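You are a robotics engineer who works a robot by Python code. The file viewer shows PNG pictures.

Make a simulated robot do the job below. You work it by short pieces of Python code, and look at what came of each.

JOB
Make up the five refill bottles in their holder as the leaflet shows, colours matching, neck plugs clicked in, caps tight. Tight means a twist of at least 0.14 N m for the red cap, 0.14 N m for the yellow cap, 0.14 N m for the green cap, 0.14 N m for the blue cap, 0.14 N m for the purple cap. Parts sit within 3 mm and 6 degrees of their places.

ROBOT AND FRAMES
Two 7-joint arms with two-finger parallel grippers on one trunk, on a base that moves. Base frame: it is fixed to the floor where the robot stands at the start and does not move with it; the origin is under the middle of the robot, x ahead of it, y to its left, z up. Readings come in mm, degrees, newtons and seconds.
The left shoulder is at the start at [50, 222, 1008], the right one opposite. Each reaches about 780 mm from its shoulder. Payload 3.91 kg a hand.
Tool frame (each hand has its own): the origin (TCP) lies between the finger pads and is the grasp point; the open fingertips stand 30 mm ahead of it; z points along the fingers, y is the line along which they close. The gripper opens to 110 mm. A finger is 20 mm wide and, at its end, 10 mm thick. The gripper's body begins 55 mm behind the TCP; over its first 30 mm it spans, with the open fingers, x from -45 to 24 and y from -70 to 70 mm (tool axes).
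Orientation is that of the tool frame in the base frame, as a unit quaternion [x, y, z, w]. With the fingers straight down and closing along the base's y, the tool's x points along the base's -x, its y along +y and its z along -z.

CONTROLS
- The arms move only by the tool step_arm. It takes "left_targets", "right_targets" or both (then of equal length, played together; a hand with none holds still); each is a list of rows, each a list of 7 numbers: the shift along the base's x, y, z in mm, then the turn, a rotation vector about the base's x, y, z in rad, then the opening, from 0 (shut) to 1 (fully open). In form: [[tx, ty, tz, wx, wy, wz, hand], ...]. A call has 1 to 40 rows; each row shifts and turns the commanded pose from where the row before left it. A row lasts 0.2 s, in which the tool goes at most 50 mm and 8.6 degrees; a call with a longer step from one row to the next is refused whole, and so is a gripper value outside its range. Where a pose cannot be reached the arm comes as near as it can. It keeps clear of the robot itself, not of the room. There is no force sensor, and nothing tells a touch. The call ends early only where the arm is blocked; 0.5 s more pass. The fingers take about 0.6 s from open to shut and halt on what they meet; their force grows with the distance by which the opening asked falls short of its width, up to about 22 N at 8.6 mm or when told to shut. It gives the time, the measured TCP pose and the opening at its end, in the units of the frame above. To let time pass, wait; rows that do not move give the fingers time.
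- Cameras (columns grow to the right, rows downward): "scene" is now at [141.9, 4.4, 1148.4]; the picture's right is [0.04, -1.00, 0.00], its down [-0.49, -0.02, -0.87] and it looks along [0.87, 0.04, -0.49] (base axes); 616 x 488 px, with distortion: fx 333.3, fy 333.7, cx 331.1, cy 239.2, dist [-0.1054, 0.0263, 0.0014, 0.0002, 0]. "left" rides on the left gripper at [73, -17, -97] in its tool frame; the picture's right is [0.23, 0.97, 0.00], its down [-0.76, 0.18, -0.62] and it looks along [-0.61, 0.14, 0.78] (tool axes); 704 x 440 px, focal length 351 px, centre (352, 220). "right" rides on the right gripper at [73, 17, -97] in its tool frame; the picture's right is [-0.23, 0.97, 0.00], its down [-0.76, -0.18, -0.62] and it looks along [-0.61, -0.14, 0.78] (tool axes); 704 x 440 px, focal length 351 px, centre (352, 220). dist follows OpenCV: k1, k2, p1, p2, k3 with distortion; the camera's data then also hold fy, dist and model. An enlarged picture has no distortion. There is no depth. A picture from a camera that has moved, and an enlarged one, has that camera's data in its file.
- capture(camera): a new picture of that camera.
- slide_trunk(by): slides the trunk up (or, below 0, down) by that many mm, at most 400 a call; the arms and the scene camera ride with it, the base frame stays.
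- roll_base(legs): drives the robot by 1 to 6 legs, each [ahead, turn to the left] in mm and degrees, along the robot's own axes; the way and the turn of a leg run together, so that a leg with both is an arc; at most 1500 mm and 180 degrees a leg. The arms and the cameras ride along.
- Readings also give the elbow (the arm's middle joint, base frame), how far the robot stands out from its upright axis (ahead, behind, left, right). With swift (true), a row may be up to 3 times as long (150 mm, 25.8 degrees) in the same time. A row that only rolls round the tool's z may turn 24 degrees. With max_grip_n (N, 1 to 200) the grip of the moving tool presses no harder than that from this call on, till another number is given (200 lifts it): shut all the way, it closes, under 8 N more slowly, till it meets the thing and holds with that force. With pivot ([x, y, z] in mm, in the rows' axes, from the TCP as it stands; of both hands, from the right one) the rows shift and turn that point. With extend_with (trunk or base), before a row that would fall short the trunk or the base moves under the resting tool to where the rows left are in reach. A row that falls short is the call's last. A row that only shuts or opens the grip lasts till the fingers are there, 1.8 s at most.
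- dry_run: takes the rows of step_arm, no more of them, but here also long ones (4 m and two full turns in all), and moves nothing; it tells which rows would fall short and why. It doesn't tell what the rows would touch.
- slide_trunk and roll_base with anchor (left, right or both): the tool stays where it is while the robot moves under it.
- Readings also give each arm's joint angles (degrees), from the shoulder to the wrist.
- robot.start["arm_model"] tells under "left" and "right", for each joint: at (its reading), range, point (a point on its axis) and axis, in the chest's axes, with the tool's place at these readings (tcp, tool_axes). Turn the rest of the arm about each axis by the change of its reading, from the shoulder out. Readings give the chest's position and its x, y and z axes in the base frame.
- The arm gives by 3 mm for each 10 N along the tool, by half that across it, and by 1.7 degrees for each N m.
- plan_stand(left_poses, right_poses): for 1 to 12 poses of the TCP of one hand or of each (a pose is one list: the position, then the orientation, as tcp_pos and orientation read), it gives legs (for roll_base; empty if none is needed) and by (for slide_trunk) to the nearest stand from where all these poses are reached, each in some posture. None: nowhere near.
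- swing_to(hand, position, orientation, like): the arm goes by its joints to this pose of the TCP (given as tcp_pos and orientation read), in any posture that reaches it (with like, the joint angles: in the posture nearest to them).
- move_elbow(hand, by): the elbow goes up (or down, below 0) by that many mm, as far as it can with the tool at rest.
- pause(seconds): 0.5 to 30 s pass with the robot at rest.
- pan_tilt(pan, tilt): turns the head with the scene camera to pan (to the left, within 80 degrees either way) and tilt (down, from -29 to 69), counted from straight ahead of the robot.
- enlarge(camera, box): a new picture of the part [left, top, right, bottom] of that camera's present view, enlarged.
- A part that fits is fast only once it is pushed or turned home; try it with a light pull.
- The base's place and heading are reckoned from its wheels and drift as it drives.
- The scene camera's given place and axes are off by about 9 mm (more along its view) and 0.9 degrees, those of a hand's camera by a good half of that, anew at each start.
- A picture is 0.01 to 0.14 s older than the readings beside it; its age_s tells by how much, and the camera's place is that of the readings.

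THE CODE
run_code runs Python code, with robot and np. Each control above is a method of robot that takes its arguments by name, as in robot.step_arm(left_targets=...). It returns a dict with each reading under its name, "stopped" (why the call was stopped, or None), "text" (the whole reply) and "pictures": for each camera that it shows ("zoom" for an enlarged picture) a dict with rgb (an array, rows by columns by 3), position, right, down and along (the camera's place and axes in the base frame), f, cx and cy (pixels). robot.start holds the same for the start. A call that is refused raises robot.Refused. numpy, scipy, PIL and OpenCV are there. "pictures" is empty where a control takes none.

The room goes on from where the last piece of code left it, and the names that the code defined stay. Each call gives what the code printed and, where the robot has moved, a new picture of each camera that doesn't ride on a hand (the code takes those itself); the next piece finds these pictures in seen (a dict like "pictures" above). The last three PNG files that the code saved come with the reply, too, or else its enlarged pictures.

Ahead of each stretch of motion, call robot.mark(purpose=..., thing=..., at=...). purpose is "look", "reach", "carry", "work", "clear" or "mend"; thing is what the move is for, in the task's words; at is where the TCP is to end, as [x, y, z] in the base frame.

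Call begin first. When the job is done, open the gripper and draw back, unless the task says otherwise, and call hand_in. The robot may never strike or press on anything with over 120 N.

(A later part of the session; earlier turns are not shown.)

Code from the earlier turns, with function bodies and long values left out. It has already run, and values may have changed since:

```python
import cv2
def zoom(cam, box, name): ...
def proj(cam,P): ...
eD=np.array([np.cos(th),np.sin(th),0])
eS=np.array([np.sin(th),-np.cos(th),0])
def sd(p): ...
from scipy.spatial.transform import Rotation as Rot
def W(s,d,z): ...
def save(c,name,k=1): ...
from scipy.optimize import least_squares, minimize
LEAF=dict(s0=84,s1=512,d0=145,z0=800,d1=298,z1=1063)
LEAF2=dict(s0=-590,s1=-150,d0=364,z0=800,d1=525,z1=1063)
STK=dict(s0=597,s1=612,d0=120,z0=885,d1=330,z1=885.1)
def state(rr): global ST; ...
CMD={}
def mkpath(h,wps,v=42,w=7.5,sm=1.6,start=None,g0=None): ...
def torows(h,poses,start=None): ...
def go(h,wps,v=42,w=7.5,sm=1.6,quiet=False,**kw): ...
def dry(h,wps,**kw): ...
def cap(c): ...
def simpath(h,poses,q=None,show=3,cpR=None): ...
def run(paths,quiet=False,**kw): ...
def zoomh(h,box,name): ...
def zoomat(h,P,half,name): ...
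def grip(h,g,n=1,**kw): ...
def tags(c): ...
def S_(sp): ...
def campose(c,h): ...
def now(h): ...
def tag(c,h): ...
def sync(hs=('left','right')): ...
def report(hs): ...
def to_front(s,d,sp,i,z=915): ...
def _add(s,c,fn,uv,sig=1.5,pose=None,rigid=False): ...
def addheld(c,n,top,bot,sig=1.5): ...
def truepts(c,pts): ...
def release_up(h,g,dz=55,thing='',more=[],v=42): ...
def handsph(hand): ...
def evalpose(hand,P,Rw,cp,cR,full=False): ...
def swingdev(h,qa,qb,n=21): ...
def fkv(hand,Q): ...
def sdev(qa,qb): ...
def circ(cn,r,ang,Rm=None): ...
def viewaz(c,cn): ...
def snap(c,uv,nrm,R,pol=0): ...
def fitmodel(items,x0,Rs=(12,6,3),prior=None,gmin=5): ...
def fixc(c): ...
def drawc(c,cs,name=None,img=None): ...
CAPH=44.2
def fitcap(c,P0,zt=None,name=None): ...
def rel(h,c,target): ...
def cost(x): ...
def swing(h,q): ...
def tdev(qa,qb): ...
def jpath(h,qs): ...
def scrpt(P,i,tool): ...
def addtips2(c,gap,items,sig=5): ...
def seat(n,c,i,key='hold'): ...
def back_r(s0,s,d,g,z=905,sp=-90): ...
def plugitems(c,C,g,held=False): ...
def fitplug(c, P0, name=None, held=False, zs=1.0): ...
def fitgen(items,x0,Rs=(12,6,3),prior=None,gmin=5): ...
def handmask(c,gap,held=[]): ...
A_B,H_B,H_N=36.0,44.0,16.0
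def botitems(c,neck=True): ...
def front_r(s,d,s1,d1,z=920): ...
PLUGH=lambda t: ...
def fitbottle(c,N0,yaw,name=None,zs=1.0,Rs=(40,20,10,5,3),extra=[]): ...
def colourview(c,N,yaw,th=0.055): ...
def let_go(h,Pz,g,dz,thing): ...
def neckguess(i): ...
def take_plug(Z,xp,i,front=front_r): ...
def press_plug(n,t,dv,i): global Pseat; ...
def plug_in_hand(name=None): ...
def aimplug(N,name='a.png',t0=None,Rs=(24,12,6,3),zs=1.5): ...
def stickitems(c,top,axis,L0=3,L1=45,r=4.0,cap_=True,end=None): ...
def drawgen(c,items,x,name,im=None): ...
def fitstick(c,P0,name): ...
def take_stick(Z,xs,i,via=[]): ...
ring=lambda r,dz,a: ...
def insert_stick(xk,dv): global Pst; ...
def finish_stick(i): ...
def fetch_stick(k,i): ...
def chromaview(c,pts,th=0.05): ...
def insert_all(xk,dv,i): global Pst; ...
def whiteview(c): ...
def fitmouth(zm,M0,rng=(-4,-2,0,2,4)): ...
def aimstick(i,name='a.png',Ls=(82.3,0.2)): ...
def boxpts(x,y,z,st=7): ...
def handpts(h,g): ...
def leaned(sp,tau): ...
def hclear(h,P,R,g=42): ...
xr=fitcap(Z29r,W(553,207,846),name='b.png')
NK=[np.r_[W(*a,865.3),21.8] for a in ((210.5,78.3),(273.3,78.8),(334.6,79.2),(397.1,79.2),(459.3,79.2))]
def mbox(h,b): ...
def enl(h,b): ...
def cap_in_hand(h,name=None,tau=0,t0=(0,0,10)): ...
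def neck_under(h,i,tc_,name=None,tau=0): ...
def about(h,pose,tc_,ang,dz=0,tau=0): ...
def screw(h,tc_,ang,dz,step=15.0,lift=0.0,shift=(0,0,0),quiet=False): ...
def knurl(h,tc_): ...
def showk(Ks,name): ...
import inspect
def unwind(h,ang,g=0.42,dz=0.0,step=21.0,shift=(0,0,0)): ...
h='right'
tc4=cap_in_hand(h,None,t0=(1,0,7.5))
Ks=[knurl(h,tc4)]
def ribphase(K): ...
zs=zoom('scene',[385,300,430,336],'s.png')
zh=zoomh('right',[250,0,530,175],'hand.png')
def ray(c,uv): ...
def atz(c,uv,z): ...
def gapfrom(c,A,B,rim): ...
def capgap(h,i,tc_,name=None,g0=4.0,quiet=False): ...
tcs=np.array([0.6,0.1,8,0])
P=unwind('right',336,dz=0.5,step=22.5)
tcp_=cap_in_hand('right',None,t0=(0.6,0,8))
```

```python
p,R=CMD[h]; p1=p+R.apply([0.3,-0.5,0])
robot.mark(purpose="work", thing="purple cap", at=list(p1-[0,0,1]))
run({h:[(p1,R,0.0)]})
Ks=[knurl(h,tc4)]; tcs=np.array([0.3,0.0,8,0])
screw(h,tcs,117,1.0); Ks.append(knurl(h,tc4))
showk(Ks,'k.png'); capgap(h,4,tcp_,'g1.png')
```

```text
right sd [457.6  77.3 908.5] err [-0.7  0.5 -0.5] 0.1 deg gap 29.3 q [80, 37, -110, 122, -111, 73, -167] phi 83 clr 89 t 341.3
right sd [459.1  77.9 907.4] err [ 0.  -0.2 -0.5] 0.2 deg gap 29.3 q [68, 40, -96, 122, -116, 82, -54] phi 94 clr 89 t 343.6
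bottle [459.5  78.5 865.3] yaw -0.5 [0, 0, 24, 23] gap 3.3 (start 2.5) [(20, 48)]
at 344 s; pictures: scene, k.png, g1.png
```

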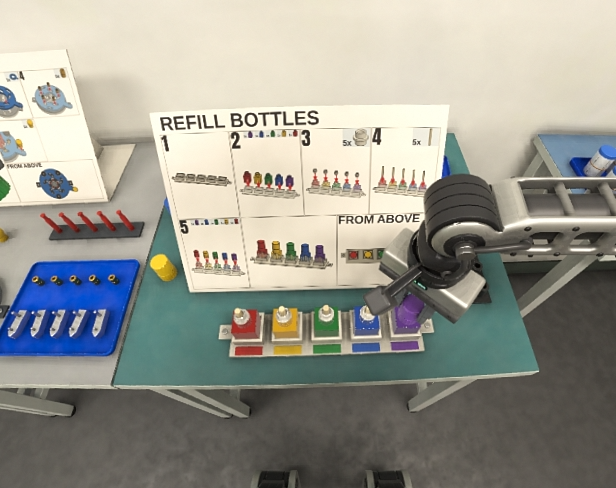

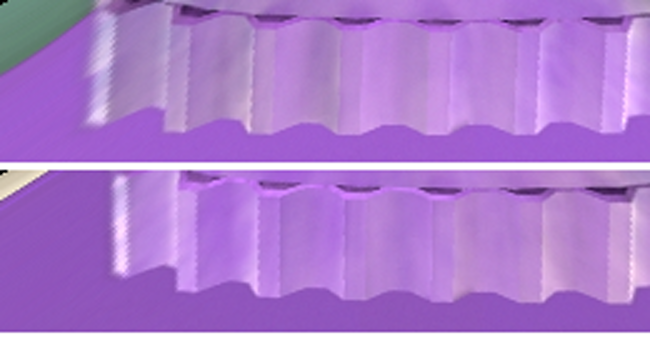

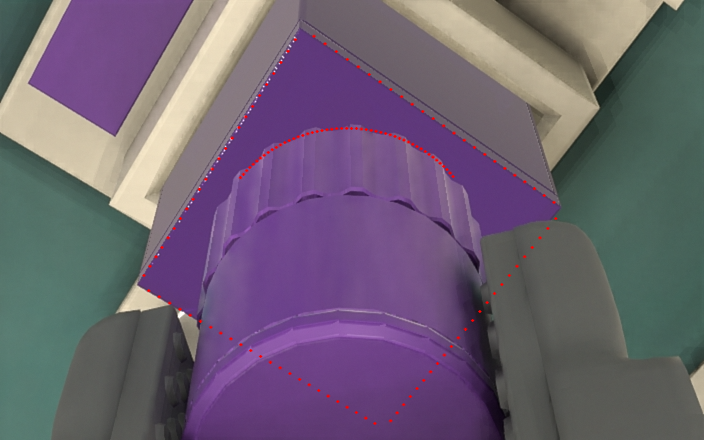

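```python
robot.mark(purpose="work", thing="purple cap", at=list(CMD[h][0]-[0,0,1]))
screw(h,tcs,117,1.0); Ks.append(knurl(h,tc4))
showk(Ks,'k.png'); capgap(h,4,tcp_,'g1.png')
```

```text
right sd [459.3  76.  906.5] err [-1.1 -1.1 -0.5] 0.7 deg gap 29.3 q [52, 40, -80, 122, -123, 92, 58] phi 108 clr 71 t 346.0
bottle [459.2  75.6 863.7] yaw 0.0 [24, 8, 0, 12] gap 2.6 (start 4.0) [(27, 46)]
at 346 s; pictures: scene, k.png, g1.png
```

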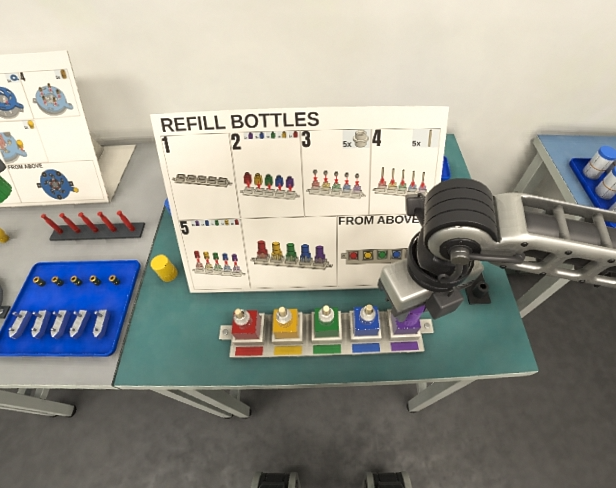

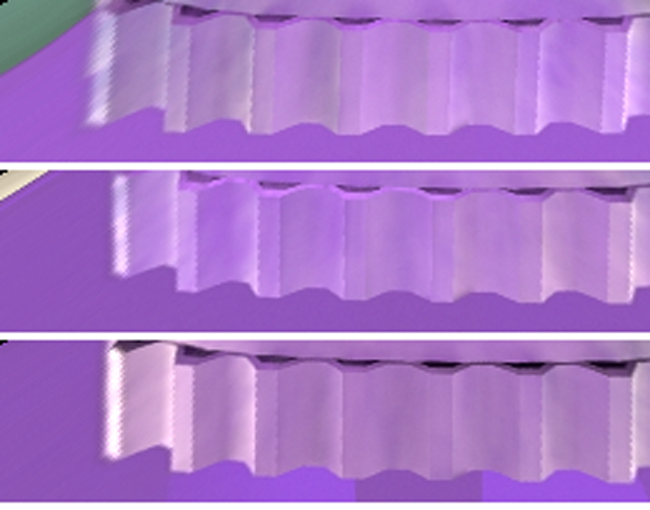

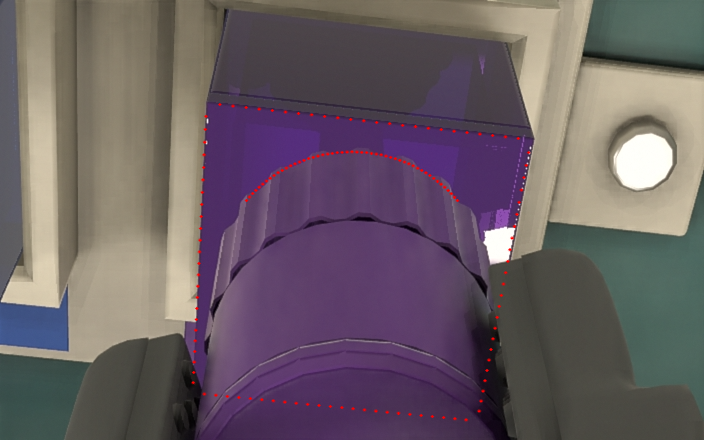

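```python
robot.mark(purpose="work", thing="purple cap", at=list(CMD[h][0]-[0,0,1]))
screw(h,tcs,117,0.9); Ks.append(knurl(h,tc4))
showk(Ks,'k.png'); capgap(h,4,tcp_,'g1.png')
```

```text
right sd [459.6  78.5 906. ] err [ 1.3 -0.9 -0. ] 0.5 deg gap 29.3 q [34, 34, -60, 122, -132, 105, 164] phi 126 clr 87 t 348.1
bottle [459.2  78.9 865.4] yaw -1.0 [8, 24, 13, 0] gap 1.8 (start 1.8) [(14, 51)]
at 348 s; pictures: scene, k.png, g1.png
```

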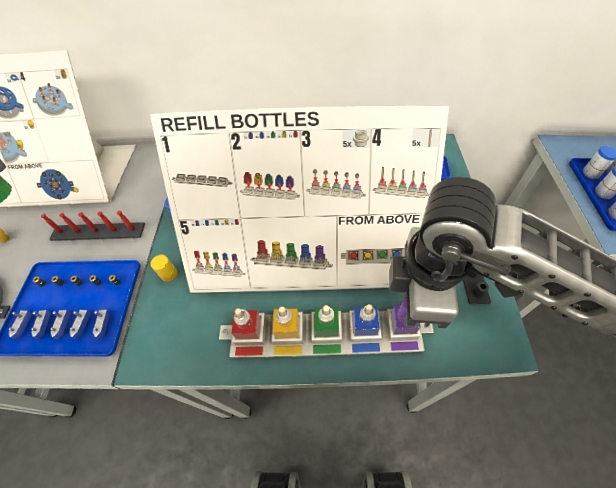

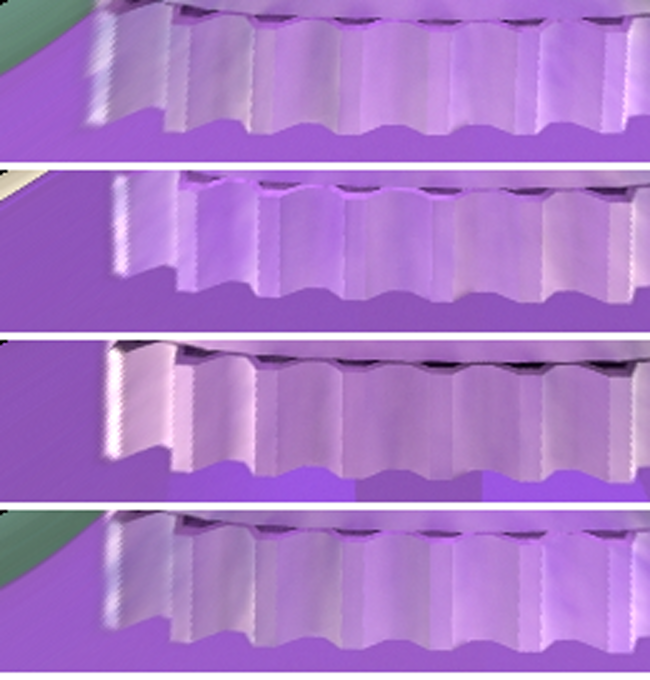

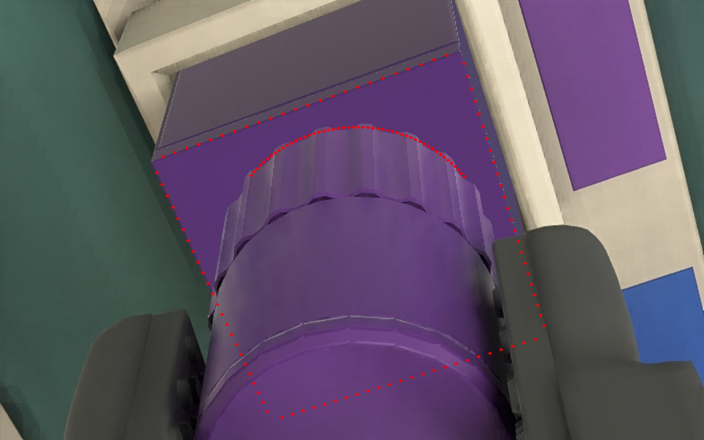

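```python
P=unwind('right',315,dz=0.3,step=22.5)
robot.mark(purpose="reach", thing="purple cap", at=list(P[-1][0]))
run({'right':P})
tcp_=cap_in_hand('right',None,t0=(0.6,0,8)); capgap('right',4,tcp_,'g0.png')
p,R=CMD[h]; p1=p+R.apply([np.clip(tcp_[0]-0.5,-1,1),np.clip(tcp_[1],-1,1),0])
robot.mark(purpose="work", thing="purple cap", at=list(p1-[0,0,1]))
run({h:[(p1,R,0.0)]})
Ks=[knurl(h,tc4)]
screw(h,tcs,99,0.6); Ks.append(knurl(h,tc4))
showk(Ks,'k.png'); capgap(h,4,tcp_,'g1.png')
```

```text
right sd [459.   76.2 904.8] err [-1.1 -1.2 -1.6] 0.4 deg gap 46.8 q [76, 38, -106, 121, -113, 75, -132] phi 86 clr 88 t 352.2
cap in hand [0.2, -0.49, 9.04, 0.0] [(37, 38), (23, 41)]
bottle [459.3  76.9 864.5] yaw -0.8 [2, 24, 24, 8] gap 1.8 (start 2.1) [(12, 51)]
right sd [458.   76.6 905.6] err [-1.7 -0.2 -0.8] 0.1 deg gap 29.2 q [76, 38, -106, 121, -113, 75, -132] phi 86 clr 88 t 352.7
right sd [458.5  77.6 905.6] err [-0.7  0.2 -0.1] 0.5 deg gap 29.4 q [65, 40, -94, 121, -117, 83, -38] phi 96 clr 88 t 354.7
bottle [460.2  79.  865.1] yaw -2.1 [2, 0, 7, 24] gap 0.3 (start -1.6) [(20, 45)]
at 355 s; pictures: scene, g0.png, k.png, g1.png
```

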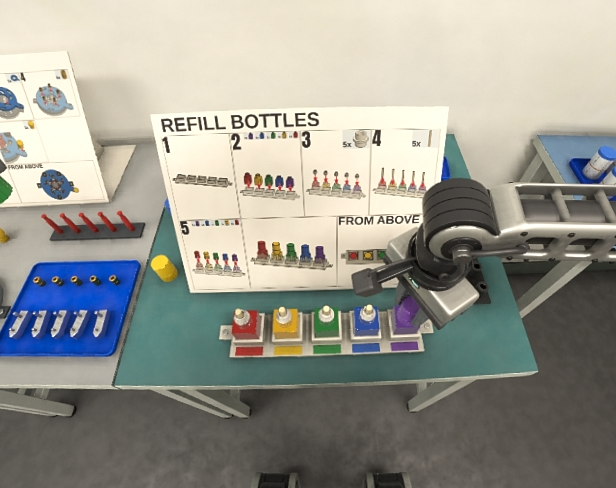

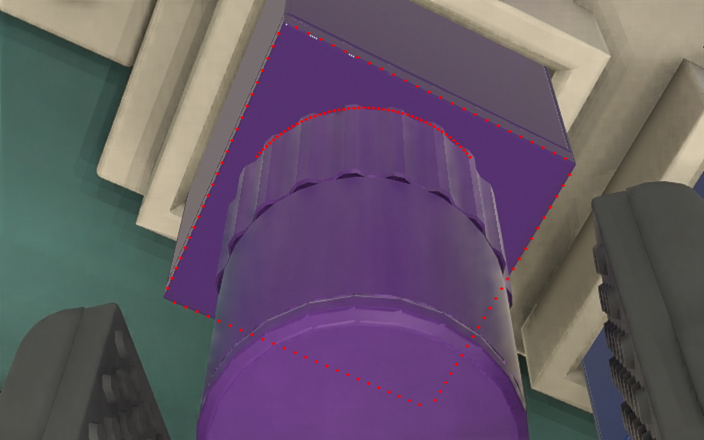

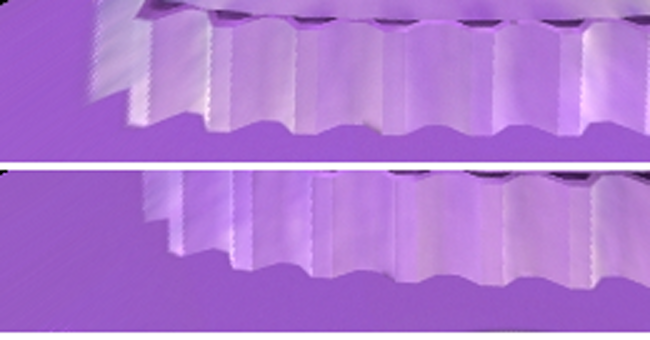

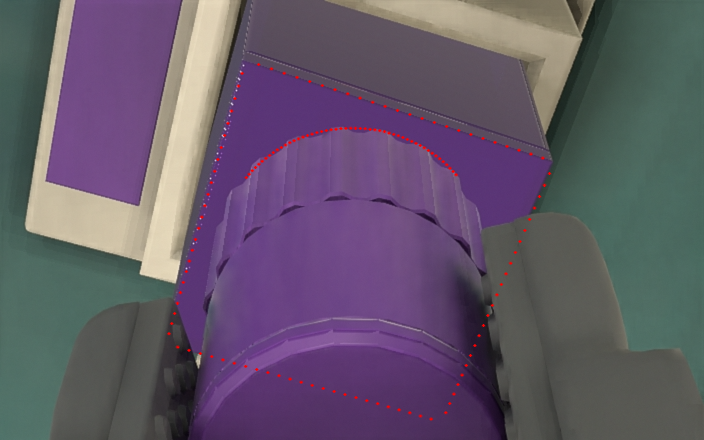

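```python
robot.mark(purpose="work", thing="purple cap", at=list(CMD[h][0]))
za=zoomh(h,[250,20,450,200],'za.png')
screw(h,tcs,27,0.0,step=9); Ks.append(knurl(h,tc4))
zb=zoomh(h,[250,20,450,200],'zb.png')
showk(Ks,'k.png'); capgap(h,4,tcp_,None)
```

```text
right sd [459.5  77.5 905.6] err [-0.3 -0.7 -0.1] 0.7 deg gap 29.4 q [63, 40, -92, 122, -118, 85, -11] phi 98 clr 88 t 355.8
bottle [458.5  78.2 865.1] yaw -1.9 [12, 0, 10, 23] gap 4.8 (start 6.4) [(24, 49)]
at 356 s; pictures: scene, za.png, zb.png, k.png
```

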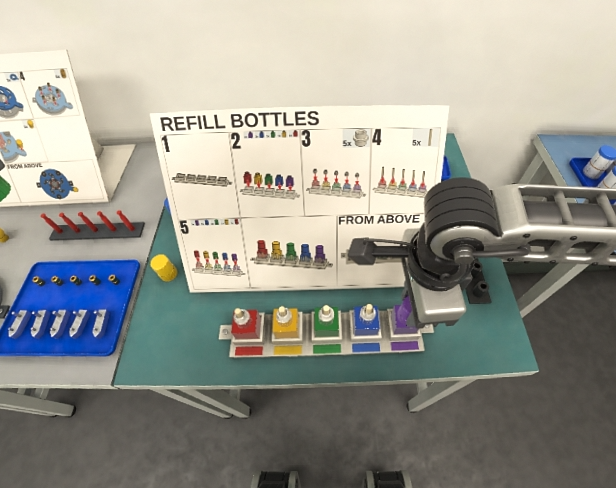

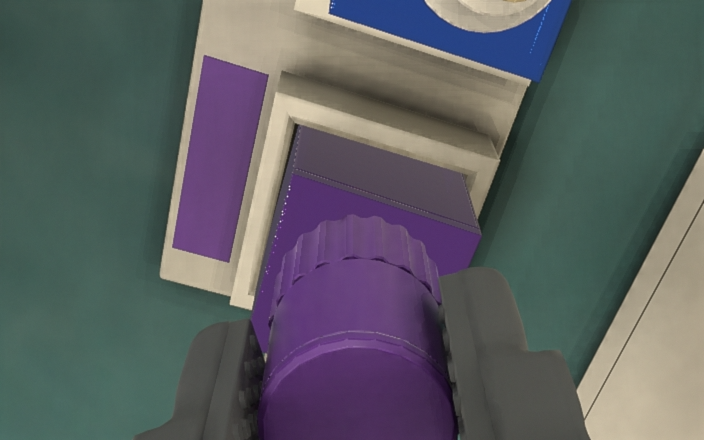

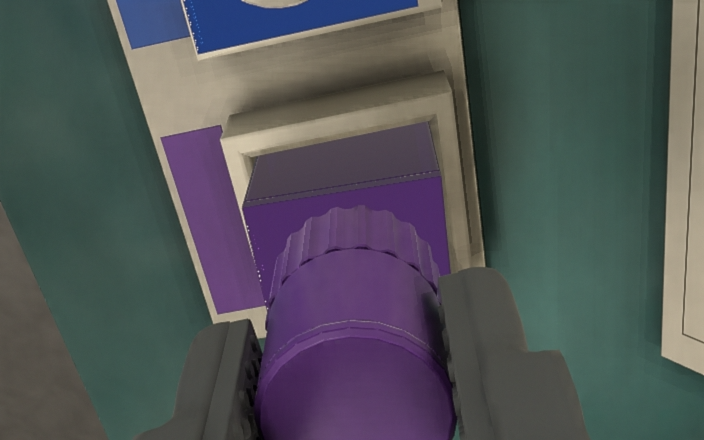

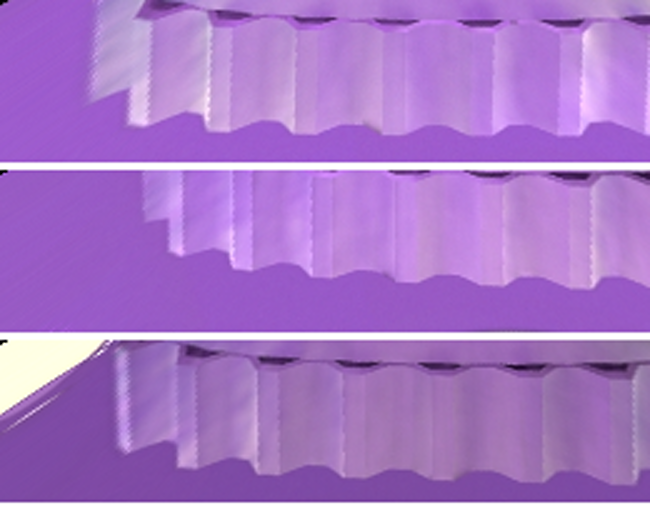

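```python
def spring(ca,cb,zpl=812.0):
    """turn of the hand about the upright between two hand pictures, from the fixed surroundings"""
    ga=cv2.cvtColor(ca['rgb'],cv2.COLOR_RGB2GRAY); gb=cv2.cvtColor(cb['rgb'],cv2.COLOR_RGB2GRAY)
    m=np.full(ga.shape,255,np.uint8); m[95:,150:600]=0; m[55:,300:410]=0; m[300:,:]=0
    pa=cv2.goodFeaturesToTrack(cv2.GaussianBlur(ga,(0,0),1),200,0.01,6,mask=m,blockSize=7)
    pb,st,er=cv2.calcOpticalFlowPyrLK(ga,gb,pa,None,winSize=(17,17),maxLevel=2); pa2,_,_=cv2.calcOpticalFlowPyrLK(gb,ga,pb,None,winSize=(17,17),maxLevel=2)
    ok=(st[:,0]==1)&(np.linalg.norm(pa2-pa,axis=2)[:,0]<0.2); pa,pb=pa[ok,0],pb[ok,0]
    c=fixc(ca); X=np.array([atz(c,u,zpl) for u in pa]); p,R=ca['tool']
    def f(x):
        Y=p+Rot.from_rotvec(-np.radians(x[:3])).apply(X-p-x[3:]); return np.r_[(proj(c,Y)-pb).ravel(),x[:2]*2,x[3:]*0.3]
    r=least_squares(f,np.zeros(6),loss='cauchy',f_scale=0.3); print(len(pa),'pts turn',np.round(r.x[:3],2),'shift',np.round(r.x[3:],2),'rms %.2f'%np.median(np.abs(r.fun)))
    return r.x
ca=tag(cap(h),h); qa=np.array(ST['right_joint angles'],float)
robot.mark(purpose="clear", thing="purple cap", at=list(CMD[h][0]+[0,0,60]))
grip(h,0.40)
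cb=tag(cap(h),h); print(np.round(np.array(ST['right_joint angles'])-qa,2))
spring(ca,cb); save(np.vstack([ca['rgb'],cb['rgb']]),'ab.png'); capgap(h,4,tcp_,'g1.png')
```

```text
right sd [459.7  78.2 905.5] err [ 0.5 -0.6 -0.3] 0.2 deg gap 44.4 q [63, 40, -92, 122, -118, 85, -11] phi 98 clr 88 t 356.4
[ 0.   0.   0.1 -0.2  0.5  0.1  0.1]
124 pts turn [-0.3  0.4 -0.3] shift [-0.5 -0.3 -0.2] rms 0.20
bottle [459.   79.8 867.7] yaw -1.9 [24, 0, 8, 24] gap 1.2 (start 3.5) [(25, 42)]
at 356 s; pictures: scene, ab.png, g1.png
```

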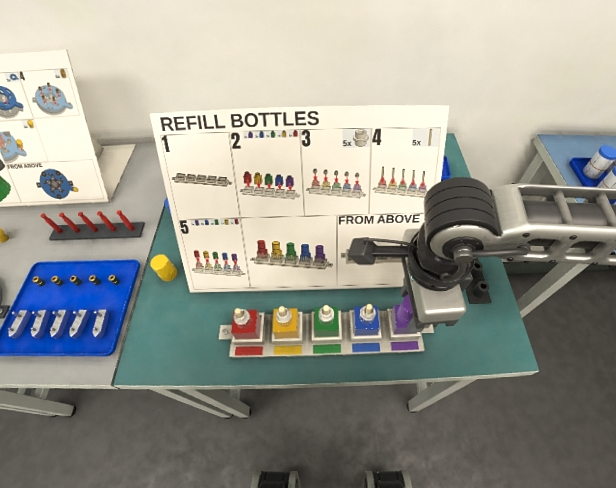

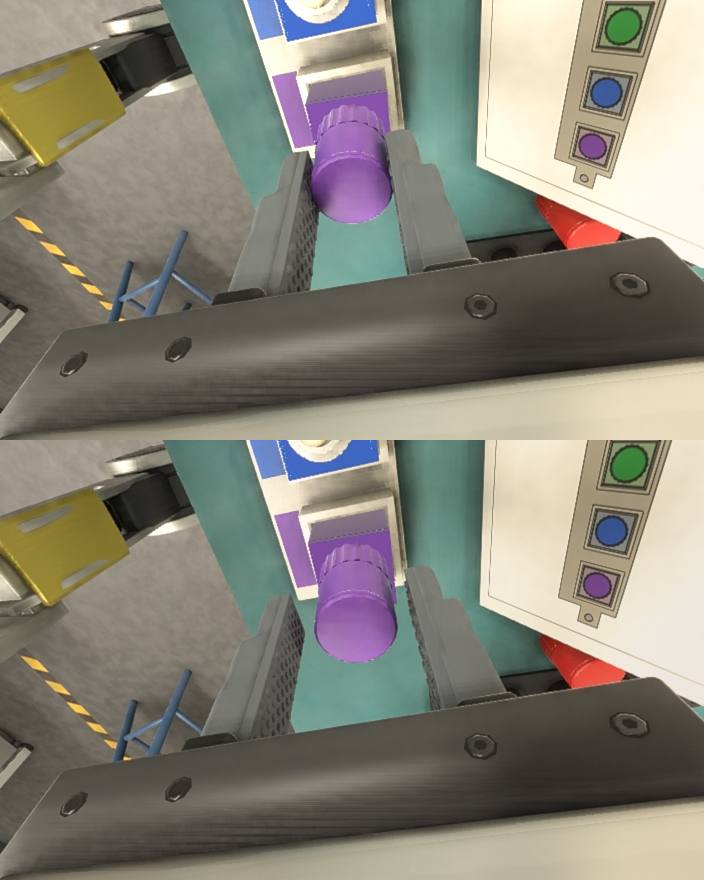

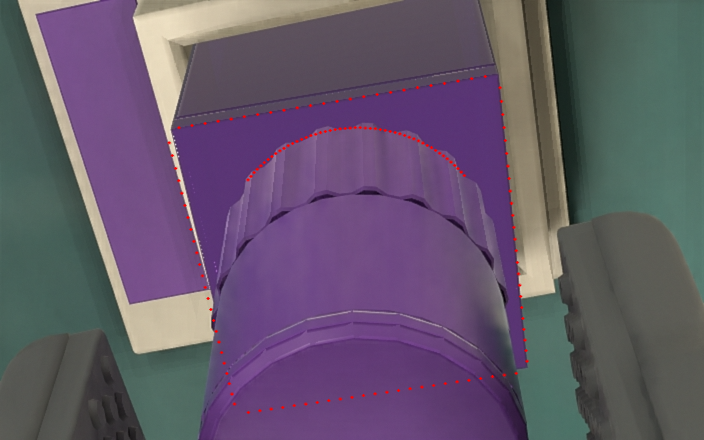

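```python
import linecache
def depthpt(c,uv):
    o,d=ray(c,uv); n=(LEAF['z1']-LEAF['z0'])*eD-(LEAF['d1']-LEAF['d0'])*np.array([0,0,1.]); t=(W(300,LEAF['d0'],LEAF['z0'])-o)@n/(d@n)
    if t>0:
        s,dd,z=sd(o+t*d)
        if LEAF['s0']<s<LEAF['s1'] and 803<z<LEAF['z1']: return o+t*d
    if d[2]>-0.05: return o+d*1500
    X=o+d*(815-o[2])/d[2]; s,dd,z=sd(X)
    return X if (-500<s<650 and dd>-5) else o+d*(0-o[2])/d[2]
def spring(ca,cb):
    ga=cv2.cvtColor(ca['rgb'],cv2.COLOR_RGB2GRAY); gb=cv2.cvtColor(cb['rgb'],cv2.COLOR_RGB2GRAY)
    m=np.full(ga.shape,255,np.uint8); m[115:,205:500]=0; m[60:,295:410]=0; m[225:,:]=0
    pa=cv2.goodFeaturesToTrack(cv2.GaussianBlur(ga,(0,0),1),250,0.01,6,mask=m,blockSize=7)
    pb,st,er=cv2.calcOpticalFlowPyrLK(ga,gb,pa,None,winSize=(15,15),maxLevel=2); pa2,_,_=cv2.calcOpticalFlowPyrLK(gb,ga,pb,None,winSize=(15,15),maxLevel=2)
    ok=(st[:,0]==1)&(np.linalg.norm(pa2-pa,axis=2)[:,0]<0.2); pa,pb=pa[ok,0],pb[ok,0]
    c=fixc(ca); X=np.array([depthpt(c,u) for u in pa]); p,R=ca['tool']
    def f(x):
        Y=p+Rot.from_rotvec(-np.radians(x[:3])).apply(X-p-x[3:]); return np.r_[(proj(c,Y)-pb).ravel(),x[:2]*0.5,x[3:]*0.1]
    r=least_squares(f,np.zeros(6),loss='cauchy',f_scale=0.2); print(len(pa),'pts turn %.2f %.2f %.2f'%tuple(r.x[:3]),'shift',np.round(r.x[3:],2),'med %.2f'%np.median(np.abs(r.fun)),'twist ~%.2f Nm'%(-r.x[2]/1.7))
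    return r.x
spring(ca,cb)
for hh in ('left','right'):
    p,R=CMD[hh]; print(hh,sd(p),np.degrees((R*S_(0).inv()).as_rotvec()))
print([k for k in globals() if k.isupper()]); print(NK)
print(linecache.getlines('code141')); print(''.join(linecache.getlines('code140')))
```

```text
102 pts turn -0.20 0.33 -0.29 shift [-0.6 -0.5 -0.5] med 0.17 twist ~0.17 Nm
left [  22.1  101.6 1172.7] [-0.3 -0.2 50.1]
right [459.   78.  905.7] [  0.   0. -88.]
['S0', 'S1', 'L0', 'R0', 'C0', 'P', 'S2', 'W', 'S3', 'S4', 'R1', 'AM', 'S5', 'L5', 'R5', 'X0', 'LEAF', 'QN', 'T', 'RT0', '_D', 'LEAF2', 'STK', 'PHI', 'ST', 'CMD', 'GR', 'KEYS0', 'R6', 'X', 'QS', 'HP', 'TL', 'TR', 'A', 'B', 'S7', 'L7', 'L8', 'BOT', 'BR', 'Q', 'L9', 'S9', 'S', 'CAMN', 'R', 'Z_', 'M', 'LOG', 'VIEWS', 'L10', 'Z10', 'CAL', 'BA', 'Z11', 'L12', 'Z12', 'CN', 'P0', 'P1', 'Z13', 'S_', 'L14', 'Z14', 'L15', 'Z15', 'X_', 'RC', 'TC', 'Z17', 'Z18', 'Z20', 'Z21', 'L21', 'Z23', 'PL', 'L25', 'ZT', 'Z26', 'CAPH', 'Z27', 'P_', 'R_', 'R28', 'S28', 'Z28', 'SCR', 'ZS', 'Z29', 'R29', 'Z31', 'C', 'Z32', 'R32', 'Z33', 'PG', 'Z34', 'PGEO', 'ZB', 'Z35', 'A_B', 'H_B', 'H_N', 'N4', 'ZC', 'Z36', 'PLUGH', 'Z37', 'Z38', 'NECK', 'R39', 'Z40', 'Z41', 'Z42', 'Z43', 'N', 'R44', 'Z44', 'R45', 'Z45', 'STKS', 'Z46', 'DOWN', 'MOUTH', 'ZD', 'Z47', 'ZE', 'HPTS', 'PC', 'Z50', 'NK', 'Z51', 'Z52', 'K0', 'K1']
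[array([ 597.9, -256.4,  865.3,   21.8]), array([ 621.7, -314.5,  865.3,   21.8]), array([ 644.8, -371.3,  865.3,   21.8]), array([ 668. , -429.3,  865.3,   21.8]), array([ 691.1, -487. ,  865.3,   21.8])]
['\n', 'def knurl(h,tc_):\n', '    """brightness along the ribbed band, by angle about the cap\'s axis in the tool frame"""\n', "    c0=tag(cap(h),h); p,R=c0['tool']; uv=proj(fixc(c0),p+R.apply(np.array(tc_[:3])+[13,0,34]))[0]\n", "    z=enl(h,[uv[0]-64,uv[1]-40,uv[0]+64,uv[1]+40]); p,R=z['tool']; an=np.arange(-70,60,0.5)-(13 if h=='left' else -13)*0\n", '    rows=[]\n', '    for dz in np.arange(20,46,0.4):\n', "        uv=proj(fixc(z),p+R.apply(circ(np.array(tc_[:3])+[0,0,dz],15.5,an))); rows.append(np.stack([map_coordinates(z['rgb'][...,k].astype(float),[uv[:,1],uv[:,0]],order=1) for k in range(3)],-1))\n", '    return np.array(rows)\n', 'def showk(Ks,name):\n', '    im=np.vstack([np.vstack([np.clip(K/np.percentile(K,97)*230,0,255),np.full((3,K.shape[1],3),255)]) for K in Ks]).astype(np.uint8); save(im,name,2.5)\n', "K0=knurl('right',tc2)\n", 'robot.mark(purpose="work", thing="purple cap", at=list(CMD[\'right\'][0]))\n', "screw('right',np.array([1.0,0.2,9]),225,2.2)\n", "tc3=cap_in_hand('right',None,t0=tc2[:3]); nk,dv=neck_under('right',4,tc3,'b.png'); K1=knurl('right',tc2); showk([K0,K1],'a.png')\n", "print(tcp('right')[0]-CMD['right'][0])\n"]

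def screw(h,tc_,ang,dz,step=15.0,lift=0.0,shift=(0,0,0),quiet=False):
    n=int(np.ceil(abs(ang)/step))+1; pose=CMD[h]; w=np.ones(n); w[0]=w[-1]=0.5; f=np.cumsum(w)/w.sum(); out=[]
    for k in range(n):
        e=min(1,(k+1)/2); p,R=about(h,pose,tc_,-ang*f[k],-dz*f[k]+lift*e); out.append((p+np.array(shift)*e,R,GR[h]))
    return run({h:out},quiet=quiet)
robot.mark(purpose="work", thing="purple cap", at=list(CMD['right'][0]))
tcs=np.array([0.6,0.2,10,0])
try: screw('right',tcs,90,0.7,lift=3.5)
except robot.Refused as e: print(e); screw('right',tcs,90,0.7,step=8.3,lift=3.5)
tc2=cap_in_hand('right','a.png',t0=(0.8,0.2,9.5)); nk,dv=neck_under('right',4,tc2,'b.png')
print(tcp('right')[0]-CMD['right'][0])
at 356 s; pictures: none, as the robot has not moved
```

```python
Rr=leaned(85,-23); print('red',sd(xr),'tool z',np.round([Rr.apply([0,0,1])@eS,Rr.apply([0,0,1])@eD],2))
Pr=xr-[0,0,12]-Rr.apply([0,0,21]); Hr=Pr+[0,0,75]
p,R=CMD['right']
wr=[(p+[0,0,50],None,0.40,30),(W(530,95,965),S_(-165),0.42),(W(570,160,950),leaned(-235,-14),0.45),(Hr,Rr,0.46)]
Pathr=mkpath('right',wr); print(len(Pathr)); simpath('right',Pathr+mkpath('right',[(Pr,None,0.42)],start=(Hr,Rr)),show=4); print(dry('right',wr))
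print([round(hclear('right',a,b)) for a,b,c_ in Pathr])
Q=NK[2][:3]+[0,0,86]
wl=[(W(120,60,1130),S_(105),None),(W(250,55,1030),S_(170),None),(Q+[0,0,14],S_(222),None),(Q,S_(225),None,20)]
Pathl=mkpath('left',wl); print(len(Pathl)); 
strk=[(Q-[0,0,40],S_(225-a),0) for a in np.arange(0,301,15)]
simpath('left',Pathl+mkpath('left',[(Q-[0,0,40],None,None)],start=(Q,S_(225)))+strk,show=4); print(dry('left',wl))
print([round(hclear('left',a,b)) for a,b,c_ in Pathl])
```

```text
red [555.3 210.7 844.1] tool z [-0.4  0. ]
29
[469.  80. 957.] [  67.   43.  -86.  126. -110.   90.   -0.] e 0.0 clr 109 phi 99
[496.  87. 961.] [  65.   48.  -82.  126. -110.   91.   24.] e 0.0 clr 102 phi 100
[523.  93. 964.] [  63.   53.  -79.  126. -109.   91.   47.] e 0.0 clr 83 phi 99
[543. 115. 960.] [  61.   54.  -75.  118. -104.   90.   67.] e 0.0 clr 68 phi 100
[559. 142. 954.] [ 60.  54. -71. 108. -98.  88.  85.] e 0.0 clr 52 phi 100
[568. 172. 944.] [ 57.  54. -68. 100. -94.  83. 104.] e 0.0 clr 39 phi 101
[564. 207. 928.] [ 53.  53. -65.  94. -93.  72. 125.] e 0.0 clr 18 phi 102
[563. 210. 862.] [ 48.  49. -67.  86. -96.  65. 121.] e 0.0 clr 24 phi 100
[563. 210. 851.] [ 47.  48. -68.  85. -96.  64. 120.] e 0.0 clr 14 phi 100
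min clr 14
every row is in reach
[75, 87, 94, 93, 92, 91, 91, 91, 91, 89, 86, 86, 84, 74, 68, 70, 74, 65, 57, 50, 45, 43, 37, 28, 21, 21, 21, 26, 25]
26
[  63.   84. 1155.] [ 96.  74. -73. 129. -74. 106. -47.] e 0.0 clr 208 phi 99
[ 115.   62. 1132.] [ 96.  67. -76. 136. -74. 101.  -4.] e 0.0 clr 213 phi 96
[ 173.   58. 1089.] [ 92.  54. -83. 138. -82.  95.  37.] e 0.0 clr 191 phi 92
[ 231.   56. 1045.] [ 87.  40. -89. 134. -92.  91.  76.] e 0.0 clr 156 phi 92
[ 282.   64. 1006.] [ 82.  29. -92. 126. -99.  89. 109.] e 0.1 clr 134 phi 93
[329.  77. 969.] [  77.   19.  -94.  116. -105.   88.  137.] e 0.1 clr 118 phi 96
[335.  79. 922.] [  72.   18.  -98.  111. -111.   84.  142.] e 0.0 clr 92 phi 97
[335.  79. 911.] [  74.   17. -102.  110. -110.   80.  113.] e 0.0 clr 76 phi 93
[335.  79. 911.] [  80.   16. -108.  110. -107.   75.   55.] e 0.0 clr 79 phi 86
[335.  79. 911.] [  85.   14. -113.  110. -104.   70.   -4.] e 0.0 clr 87 phi 80
[335.  79. 911.] [  89.   12. -117.  110. -101.   65.  -63.] e 0.0 clr 87 phi 74
[335.  79. 911.] [  92.   10. -120.  110.  -99.   62. -122.] e 0.0 clr 87 phi 70
[335.  79. 911.] [  93.   10. -121.  110.  -98.   60. -152.] e 0.0 clr 87 phi 68
min clr 68
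every row is in reach
[195, 193, 192, 192, 193, 195, 196, 197, 194, 190, 185, 181, 178, 172, 164, 159, 155, 146, 139, 133, 129, 126, 116, 106, 98, 94]
at 356 s; pictures: scene
```

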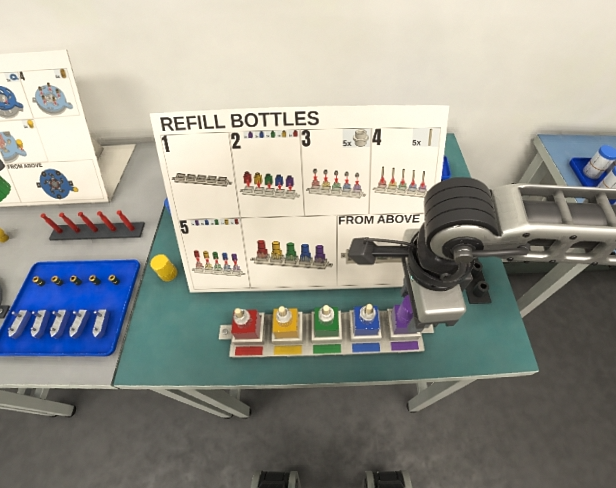

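```python
Hr=Pr-Rr.apply([0,0,80])
p,R=CMD['right']
wr=[(p+[0,0,50],None,0.40,30),(W(535,95,965),S_(-165),0.42),(W(585,155,950),leaned(-230,-14),0.45),(Hr,Rr,0.46)]
Pathr=mkpath('right',wr); simpath('right',Pathr+mkpath('right',[(Pr,None,0.42)],start=(Hr,Rr),v=20),show=0); print([round(hclear('right',a,b)) for a,b,c_ in Pathr])
robot.mark(purpose="reach", thing="red cap", at=list(Hr))
run({'right':Pathr})
R60=tag(cap('right'),'right'); save(R60['rgb'],'full.png')
Z60=zoomat('right',xr-[0,0,15],55,'a.png'); xr2=fitcap(Z60,xr,name='a.png')
Z60s=tags(zoom('scene',[370,280,450,345],'b.png'))
```

```text
min clr -0
[75, 87, 94, 93, 92, 91, 91, 91, 91, 89, 86, 87, 84, 75, 71, 75, 74, 67, 61, 57, 56, 54, 48, 43, 42, 43, 48, 56, 54]
right sd [596.8 207.2 925.1] err [ 0.7 -2.1  0.1] 0.2 deg gap 50.4 q [51, 56, -63, 92, -91, 71, 121] phi 99 clr 12 t 362.7
cap top [555.2 207.5 843.7] [(43, 43), (5, 35)]
at 363 s; pictures: scene, full.png, a.png, b.png
```

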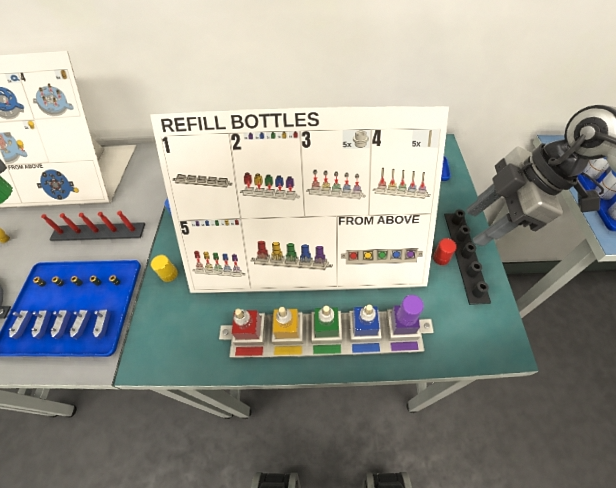

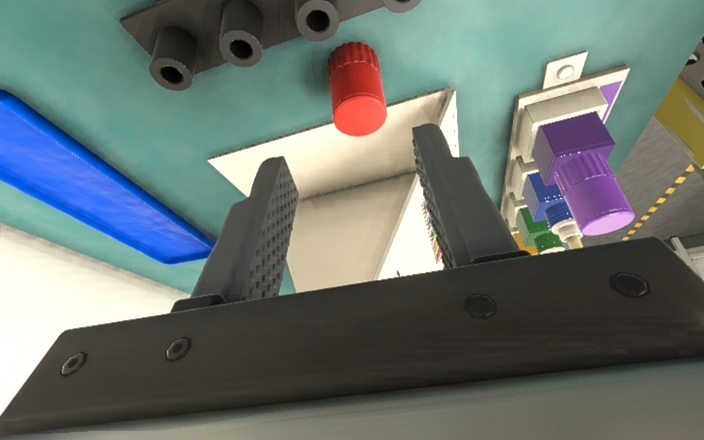

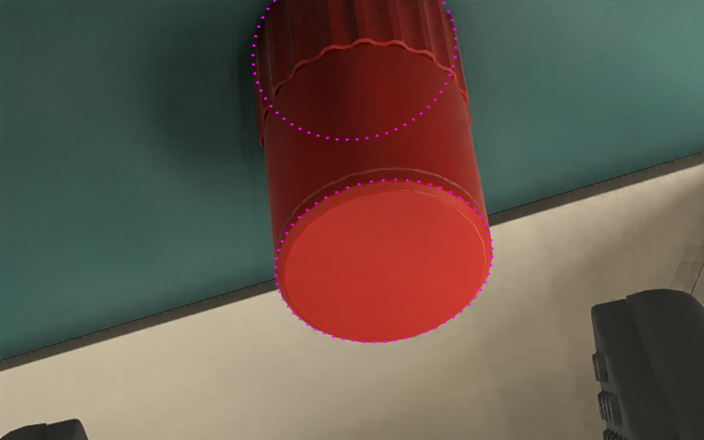

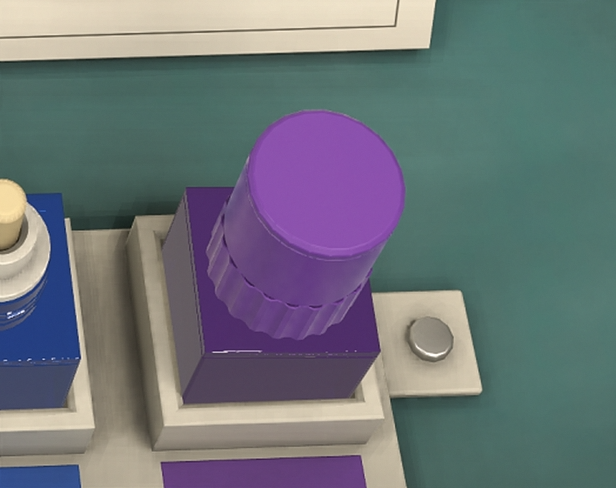

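```python
print(LEAF2,STK)
c=fixc(R60)
for uv in [(456,89),(209,159),(447,90)]: print(sd(atz(c,uv,803)))
for uv in [(174,72),(241,45),(317,20)]: print('socket',sd(atz(c,uv,825)))
```

```text
{'s0': -590, 's1': -135, 'd0': 370, 'z0': 800, 'd1': 525, 'z1': 1063} {'s0': 601, 's1': 609, 'd0': 133, 'z0': 880, 'd1': 294, 'z1': 880.1}
[515.  147.6 803. ]
[518.2 336.7 803. ]
[516.5 153.5 803. ]
socket [603.7 291.3 825. ]
socket [604.7 251.7 825. ]
socket [603.3 212.5 825. ]
at 363 s; pictures: none, as the robot has not moved
```

```python
STK['z0']=830; STK['z1']=830.1
Z60=zoomh('right',[265,30,449,145],'a.png')
xr2=fitcap(Z60,xr2,name='a.png')
it=[(Z60,lambda x:(x[:3],15.0,None),[(95,265)]),(Z60,lambda x:(x[:3]-[0,0,CAPH],15.6,None),[(-70,70)])]
for z0 in (843,845.7,848):
    x,q=fitmodel(it,atz(fixc(Z60),proj(fixc(Z60),xr2)[0],z0),Rs=(14,6,3),prior=[50,50,3]); print(sd(x),q)
Zs=tags(zoom('scene',[410,220,490,285],'b.png'))
```

```text
cap top [555.  207.6 843.5] [(43, 43), (23, 35)]
[554.7 207.6 843.3] [(43, 43), (24, 35)]
[554.8 207.6 843.4] [(43, 43), (22, 35)]
[554.8 207.6 843.4] [(43, 43), (23, 35)]
at 363 s; pictures: a.png, b.png
```

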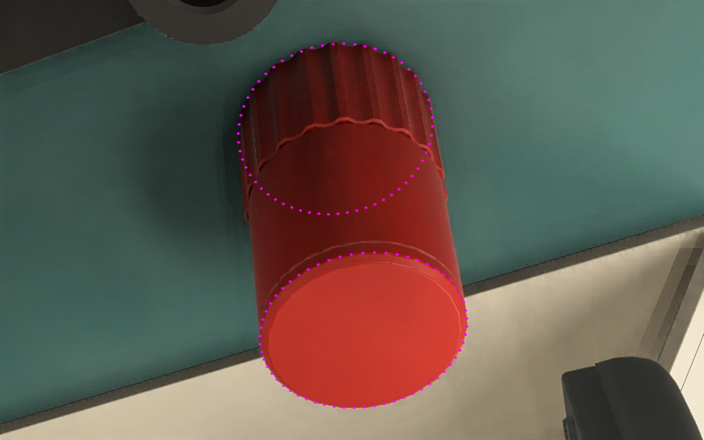

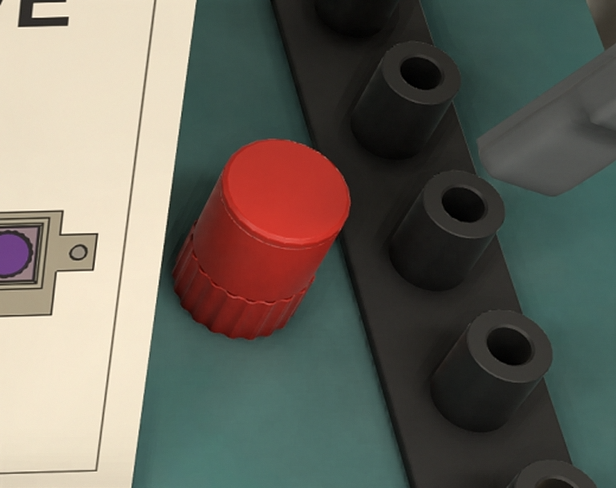

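```python
xr2=x.copy()
Pr=rel('right',Z60,xr2-[0,0,11]-Rr.apply([0,0,21])); print(sd(Pr),hclear('right',Pr,Rr))
tcr=np.array([0,0,21.])-Rot.from_euler('y',23,degrees=True).apply([0,0,11]); print(tcr, Rr.apply(Rot.from_euler('y',23,degrees=True).apply([0,0,1])))
def over(i,R,tc_,hrim):  # TCP that puts the cap's rim hrim above the neck top
    return NK[i][:3]+[0,0,hrim+CAPH-0.7]-R.apply(tc_[:3])
Re=leaned(72,-23); Qr=over(0,Re,tcr,36)
def carry_path(P0_):
    wp=[(P0_+[0,0,22]+6*eS,Rr,None,14),(W(585,170,930),leaned(-245,-18),None),(W(565,85,975),leaned(-185,0),None),(W(430,50,985),leaned(-75,0),None),(W(300,62,980),leaned(10,-8),None),(Qr+[0,0,8],Re,None),(Qr,Re,None,14)]
    return mkpath('right',wp,w=8.3,start=(P0_,Rr),g0=0)
Pc=carry_path(Pr); print(len(Pc))
Qs=over(0,Re,tcr,-5)
pose=(Qs,Re); strk=[(*about('right',pose,tcr,-a),0) for a in np.arange(0,121,8)]
simpath('right',mkpath('right',[(Pr,None,0.42)],v=20)+Pc+mkpath('right',[(Qs,None,None)],start=(Qr,Re))+strk,show=4)
print([round(hclear('right',a,b)) for a,b,c_ in Pc])
print(robot.dry_run(right_targets=torows('right',[(Pr,Rr,0.4)]+Pc[1::3]+[Pc[-1]]+strk[::2]))['text'])
```

```text
[560.7 207.  851.6] 19.65571396935041
[-4.3  0.  10.9] [-0. -0. -1.]
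47
[570. 207. 871.] [ 48.  51. -66.  88. -96.  66. 121.] e 0.0 clr 23 phi 100
[565. 207. 867.] [ 47.  50. -67.  88. -96.  65. 121.] e 0.0 clr 23 phi 101
[583. 172. 926.] [ 54.  55. -67.  96. -93.  81. 101.] e 0.0 clr 44 phi 100
[575. 128. 952.] [ 57.  58. -70. 112. -99.  87.  84.] e 0.0 clr 83 phi 99
[562.  86. 974.] [  60.   61.  -73.  128. -107.   91.   67.] e 0.0 clr 114 phi 98
[523.  74. 978.] [  63.   54.  -77.  131. -108.   93.   43.] e 0.0 clr 109 phi 100
[483.  64. 981.] [  65.   46.  -80.  131. -108.   95.   20.] e 0.0 clr 136 phi 102
[443.  53. 984.] [  69.   38.  -84.  131. -108.   95.   -5.] e 0.0 clr 146 phi 102
[397.  53. 984.] [  72.   27.  -88.  127. -109.   95.  -30.] e 0.0 clr 146 phi 101
[347.  58. 982.] [  76.   17.  -93.  121. -110.   93.  -56.] e 0.1 clr 141 phi 99
[298.  62. 979.] [  79.    8.  -96.  115. -112.   88.  -85.] e 0.1 clr 135 phi 95
[256.  69. 970.] [  80.    6. -100.  113. -117.   76. -114.] e 0.0 clr 124 phi 93
[219.  76. 957.] [  80.    4. -102.  107. -117.   62. -144.] e 0.0 clr 113 phi 90
[218.  76. 912.] [  75.    4. -107.  103. -123.   57. -145.] e 0.0 clr 90 phi 91
[217.  73. 912.] [  70.    1. -105.  104. -134.   70. -117.] e 0.0 clr 91 phi 97
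[213.  70. 912.] [  64.   -6. -101.  100. -139.   88.  -87.] e 0.0 clr 92 phi 105
[208.  70. 912.] [  58.  -14.  -97.   89. -141.  102.  -63.] e 0.1 clr 92 phi 113
[204.  73. 912.] [  53.  -21.  -90.   76. -142.  112.  -42.] e 0.1 clr 91 phi 122
min clr 20
[20, 21, 28, 25, 27, 35, 42, 51, 58, 67, 78, 91, 104, 110, 105, 105, 108, 109, 113, 117, 118, 120, 122, 125, 128, 131, 132, 132, 131, 131, 131, 132, 133, 134, 136, 138, 136, 131, 125, 119, 114, 109, 105, 102, 100, 97, 95]
every row is in reach
at 363 s; pictures: scene
```

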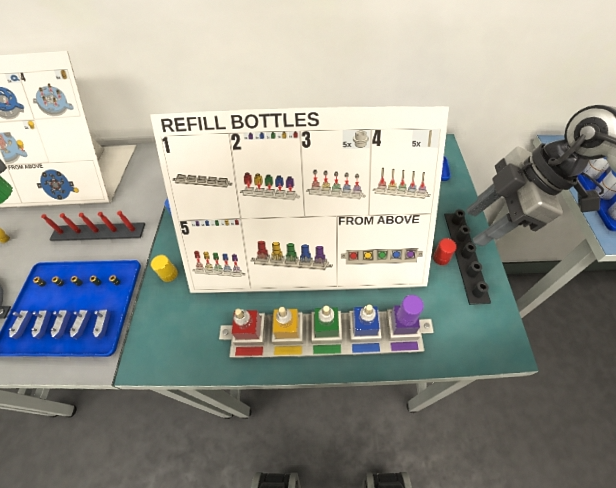

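```python
robot.mark(purpose="reach", thing="red cap", at=list(Pr))
go('right',[(Pr,None,0.42)],v=24,quiet=True); grip('right',0)
assert 27<ST['right_finger_gap']<32
tcr=cap_in_hand('right','a.png',tau=-23,t0=tcr[:3])
save(cap('right')['rgb'],'full.png')
```

```text
right sd [562.5 204.7 851.5] err [-1.5 -2.5 -0.2] 0.1 deg gap 29.5 q [47, 49, -69, 87, -96, 63, 121] phi 98 clr 18 t 364.7
cap in hand [-4.49, -0.14, 10.0, -0.02] [(30, 34), (5, 7)]
at 365 s; pictures: scene, a.png, full.png
```

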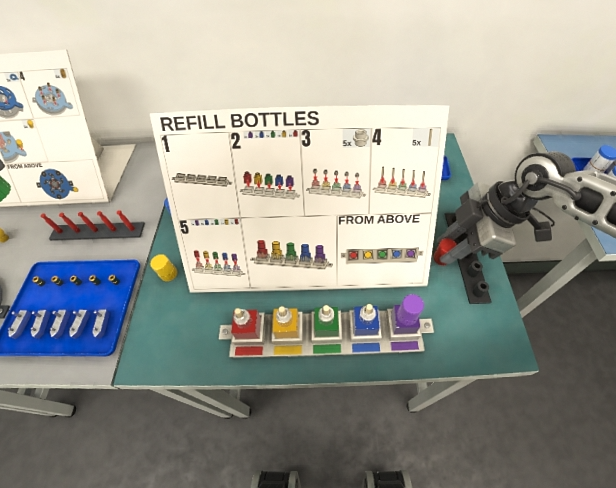

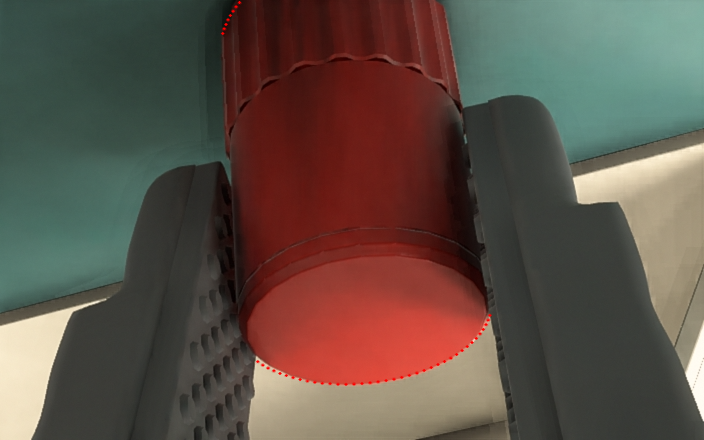

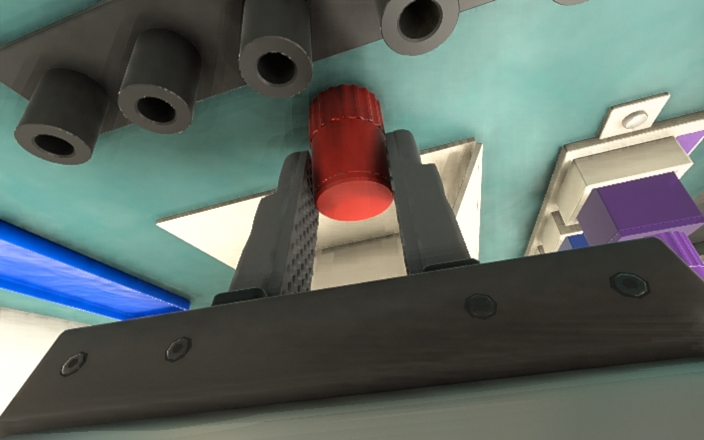

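```python
src=inspect.getsource(cap_in_hand).replace("Rt.apply([0,0,14])))[0]","Rt.apply([0,0,22 if tau else 14])))[0]").replace("z=enl(h,[uv[0]-104,uv[1]-70,uv[0]+104,uv[1]+70])","hh=80 if tau else 70; z=enl(h,[uv[0]-hh*1.49,uv[1]-hh,uv[0]+hh*1.49,uv[1]+hh])")
exec(src)
tcr=cap_in_hand('right','a.png',tau=-23,t0=tcr[:3])
Re=leaned(86,-23); Qr=over(0,Re,tcr,34); P0_=CMD['right'][0]
wp=[(P0_+[0,0,22]+6*eS,Rr,None,14),(W(585,170,930),leaned(-245,-18),None),(W(570,100,968),leaned(-197,0),None),(W(555,80,978),leaned(-180,0),None),(W(430,50,985),leaned(-75,0),None),(W(315,60,982),leaned(10,0),None),(W(290,64,980),leaned(25,-3),None),(Qr+[0,0,8],Re,None),(Qr,Re,None,14)]
def mkpath2(h,wps,ws,v=42,sm=1.6):
    out=[];p,R=CMD[h]
    for wp_,w_ in zip(wps,ws):
        R1=wp_[1] if wp_[1] is not None else R; dist=np.linalg.norm(wp_[0]-p); vv=wp_[3] if len(wp_)>3 else v
        dt=max(dist/vv,np.degrees((R1*R.inv()).magnitude())/w_); out.append((wp_[0],R1,wp_[2],max(dist,1e-6)/dt)); p,R=wp_[0],R1
    return mkpath(h,out,v=v,w=1e3,sm=sm)
Pc=mkpath2('right',wp,[8.2,8.2,8.2,8.2,14,14,8.2,8.2,8.2]); print(len(Pc))
rows=np.array(torows('right',Pc)); print(np.round(np.degrees(np.linalg.norm(rows[:,3:6],axis=1)),1))
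simpath('right',Pc,show=0)
robot.mark(purpose="carry", thing="red cap", at=list(Qr))
try: run({'right':Pc})
except robot.Refused as e: print('refused',e)
```

```text
cap in hand [-0.98, 0.44, 6.95, -4.23] [(31, 32), (32, 41)]
40
[ 0.   0.4  4.1  7.6  8.   8.   7.9  8.   8.   8.   8.   8.   7.9  8.   9.9 12.9 13.7 13.7 13.7 13.7 13.7 13.7 13.7 13.7 13.7 13.7 13.7 13.6 11.4  8.6  8.
  8.   8.   8.   8.   8.   8.   7.8  4.4  0.6]
min clr 21
refused row 15 steps farther than a row can; nothing moved
at 365 s; pictures: scene, a.png
```

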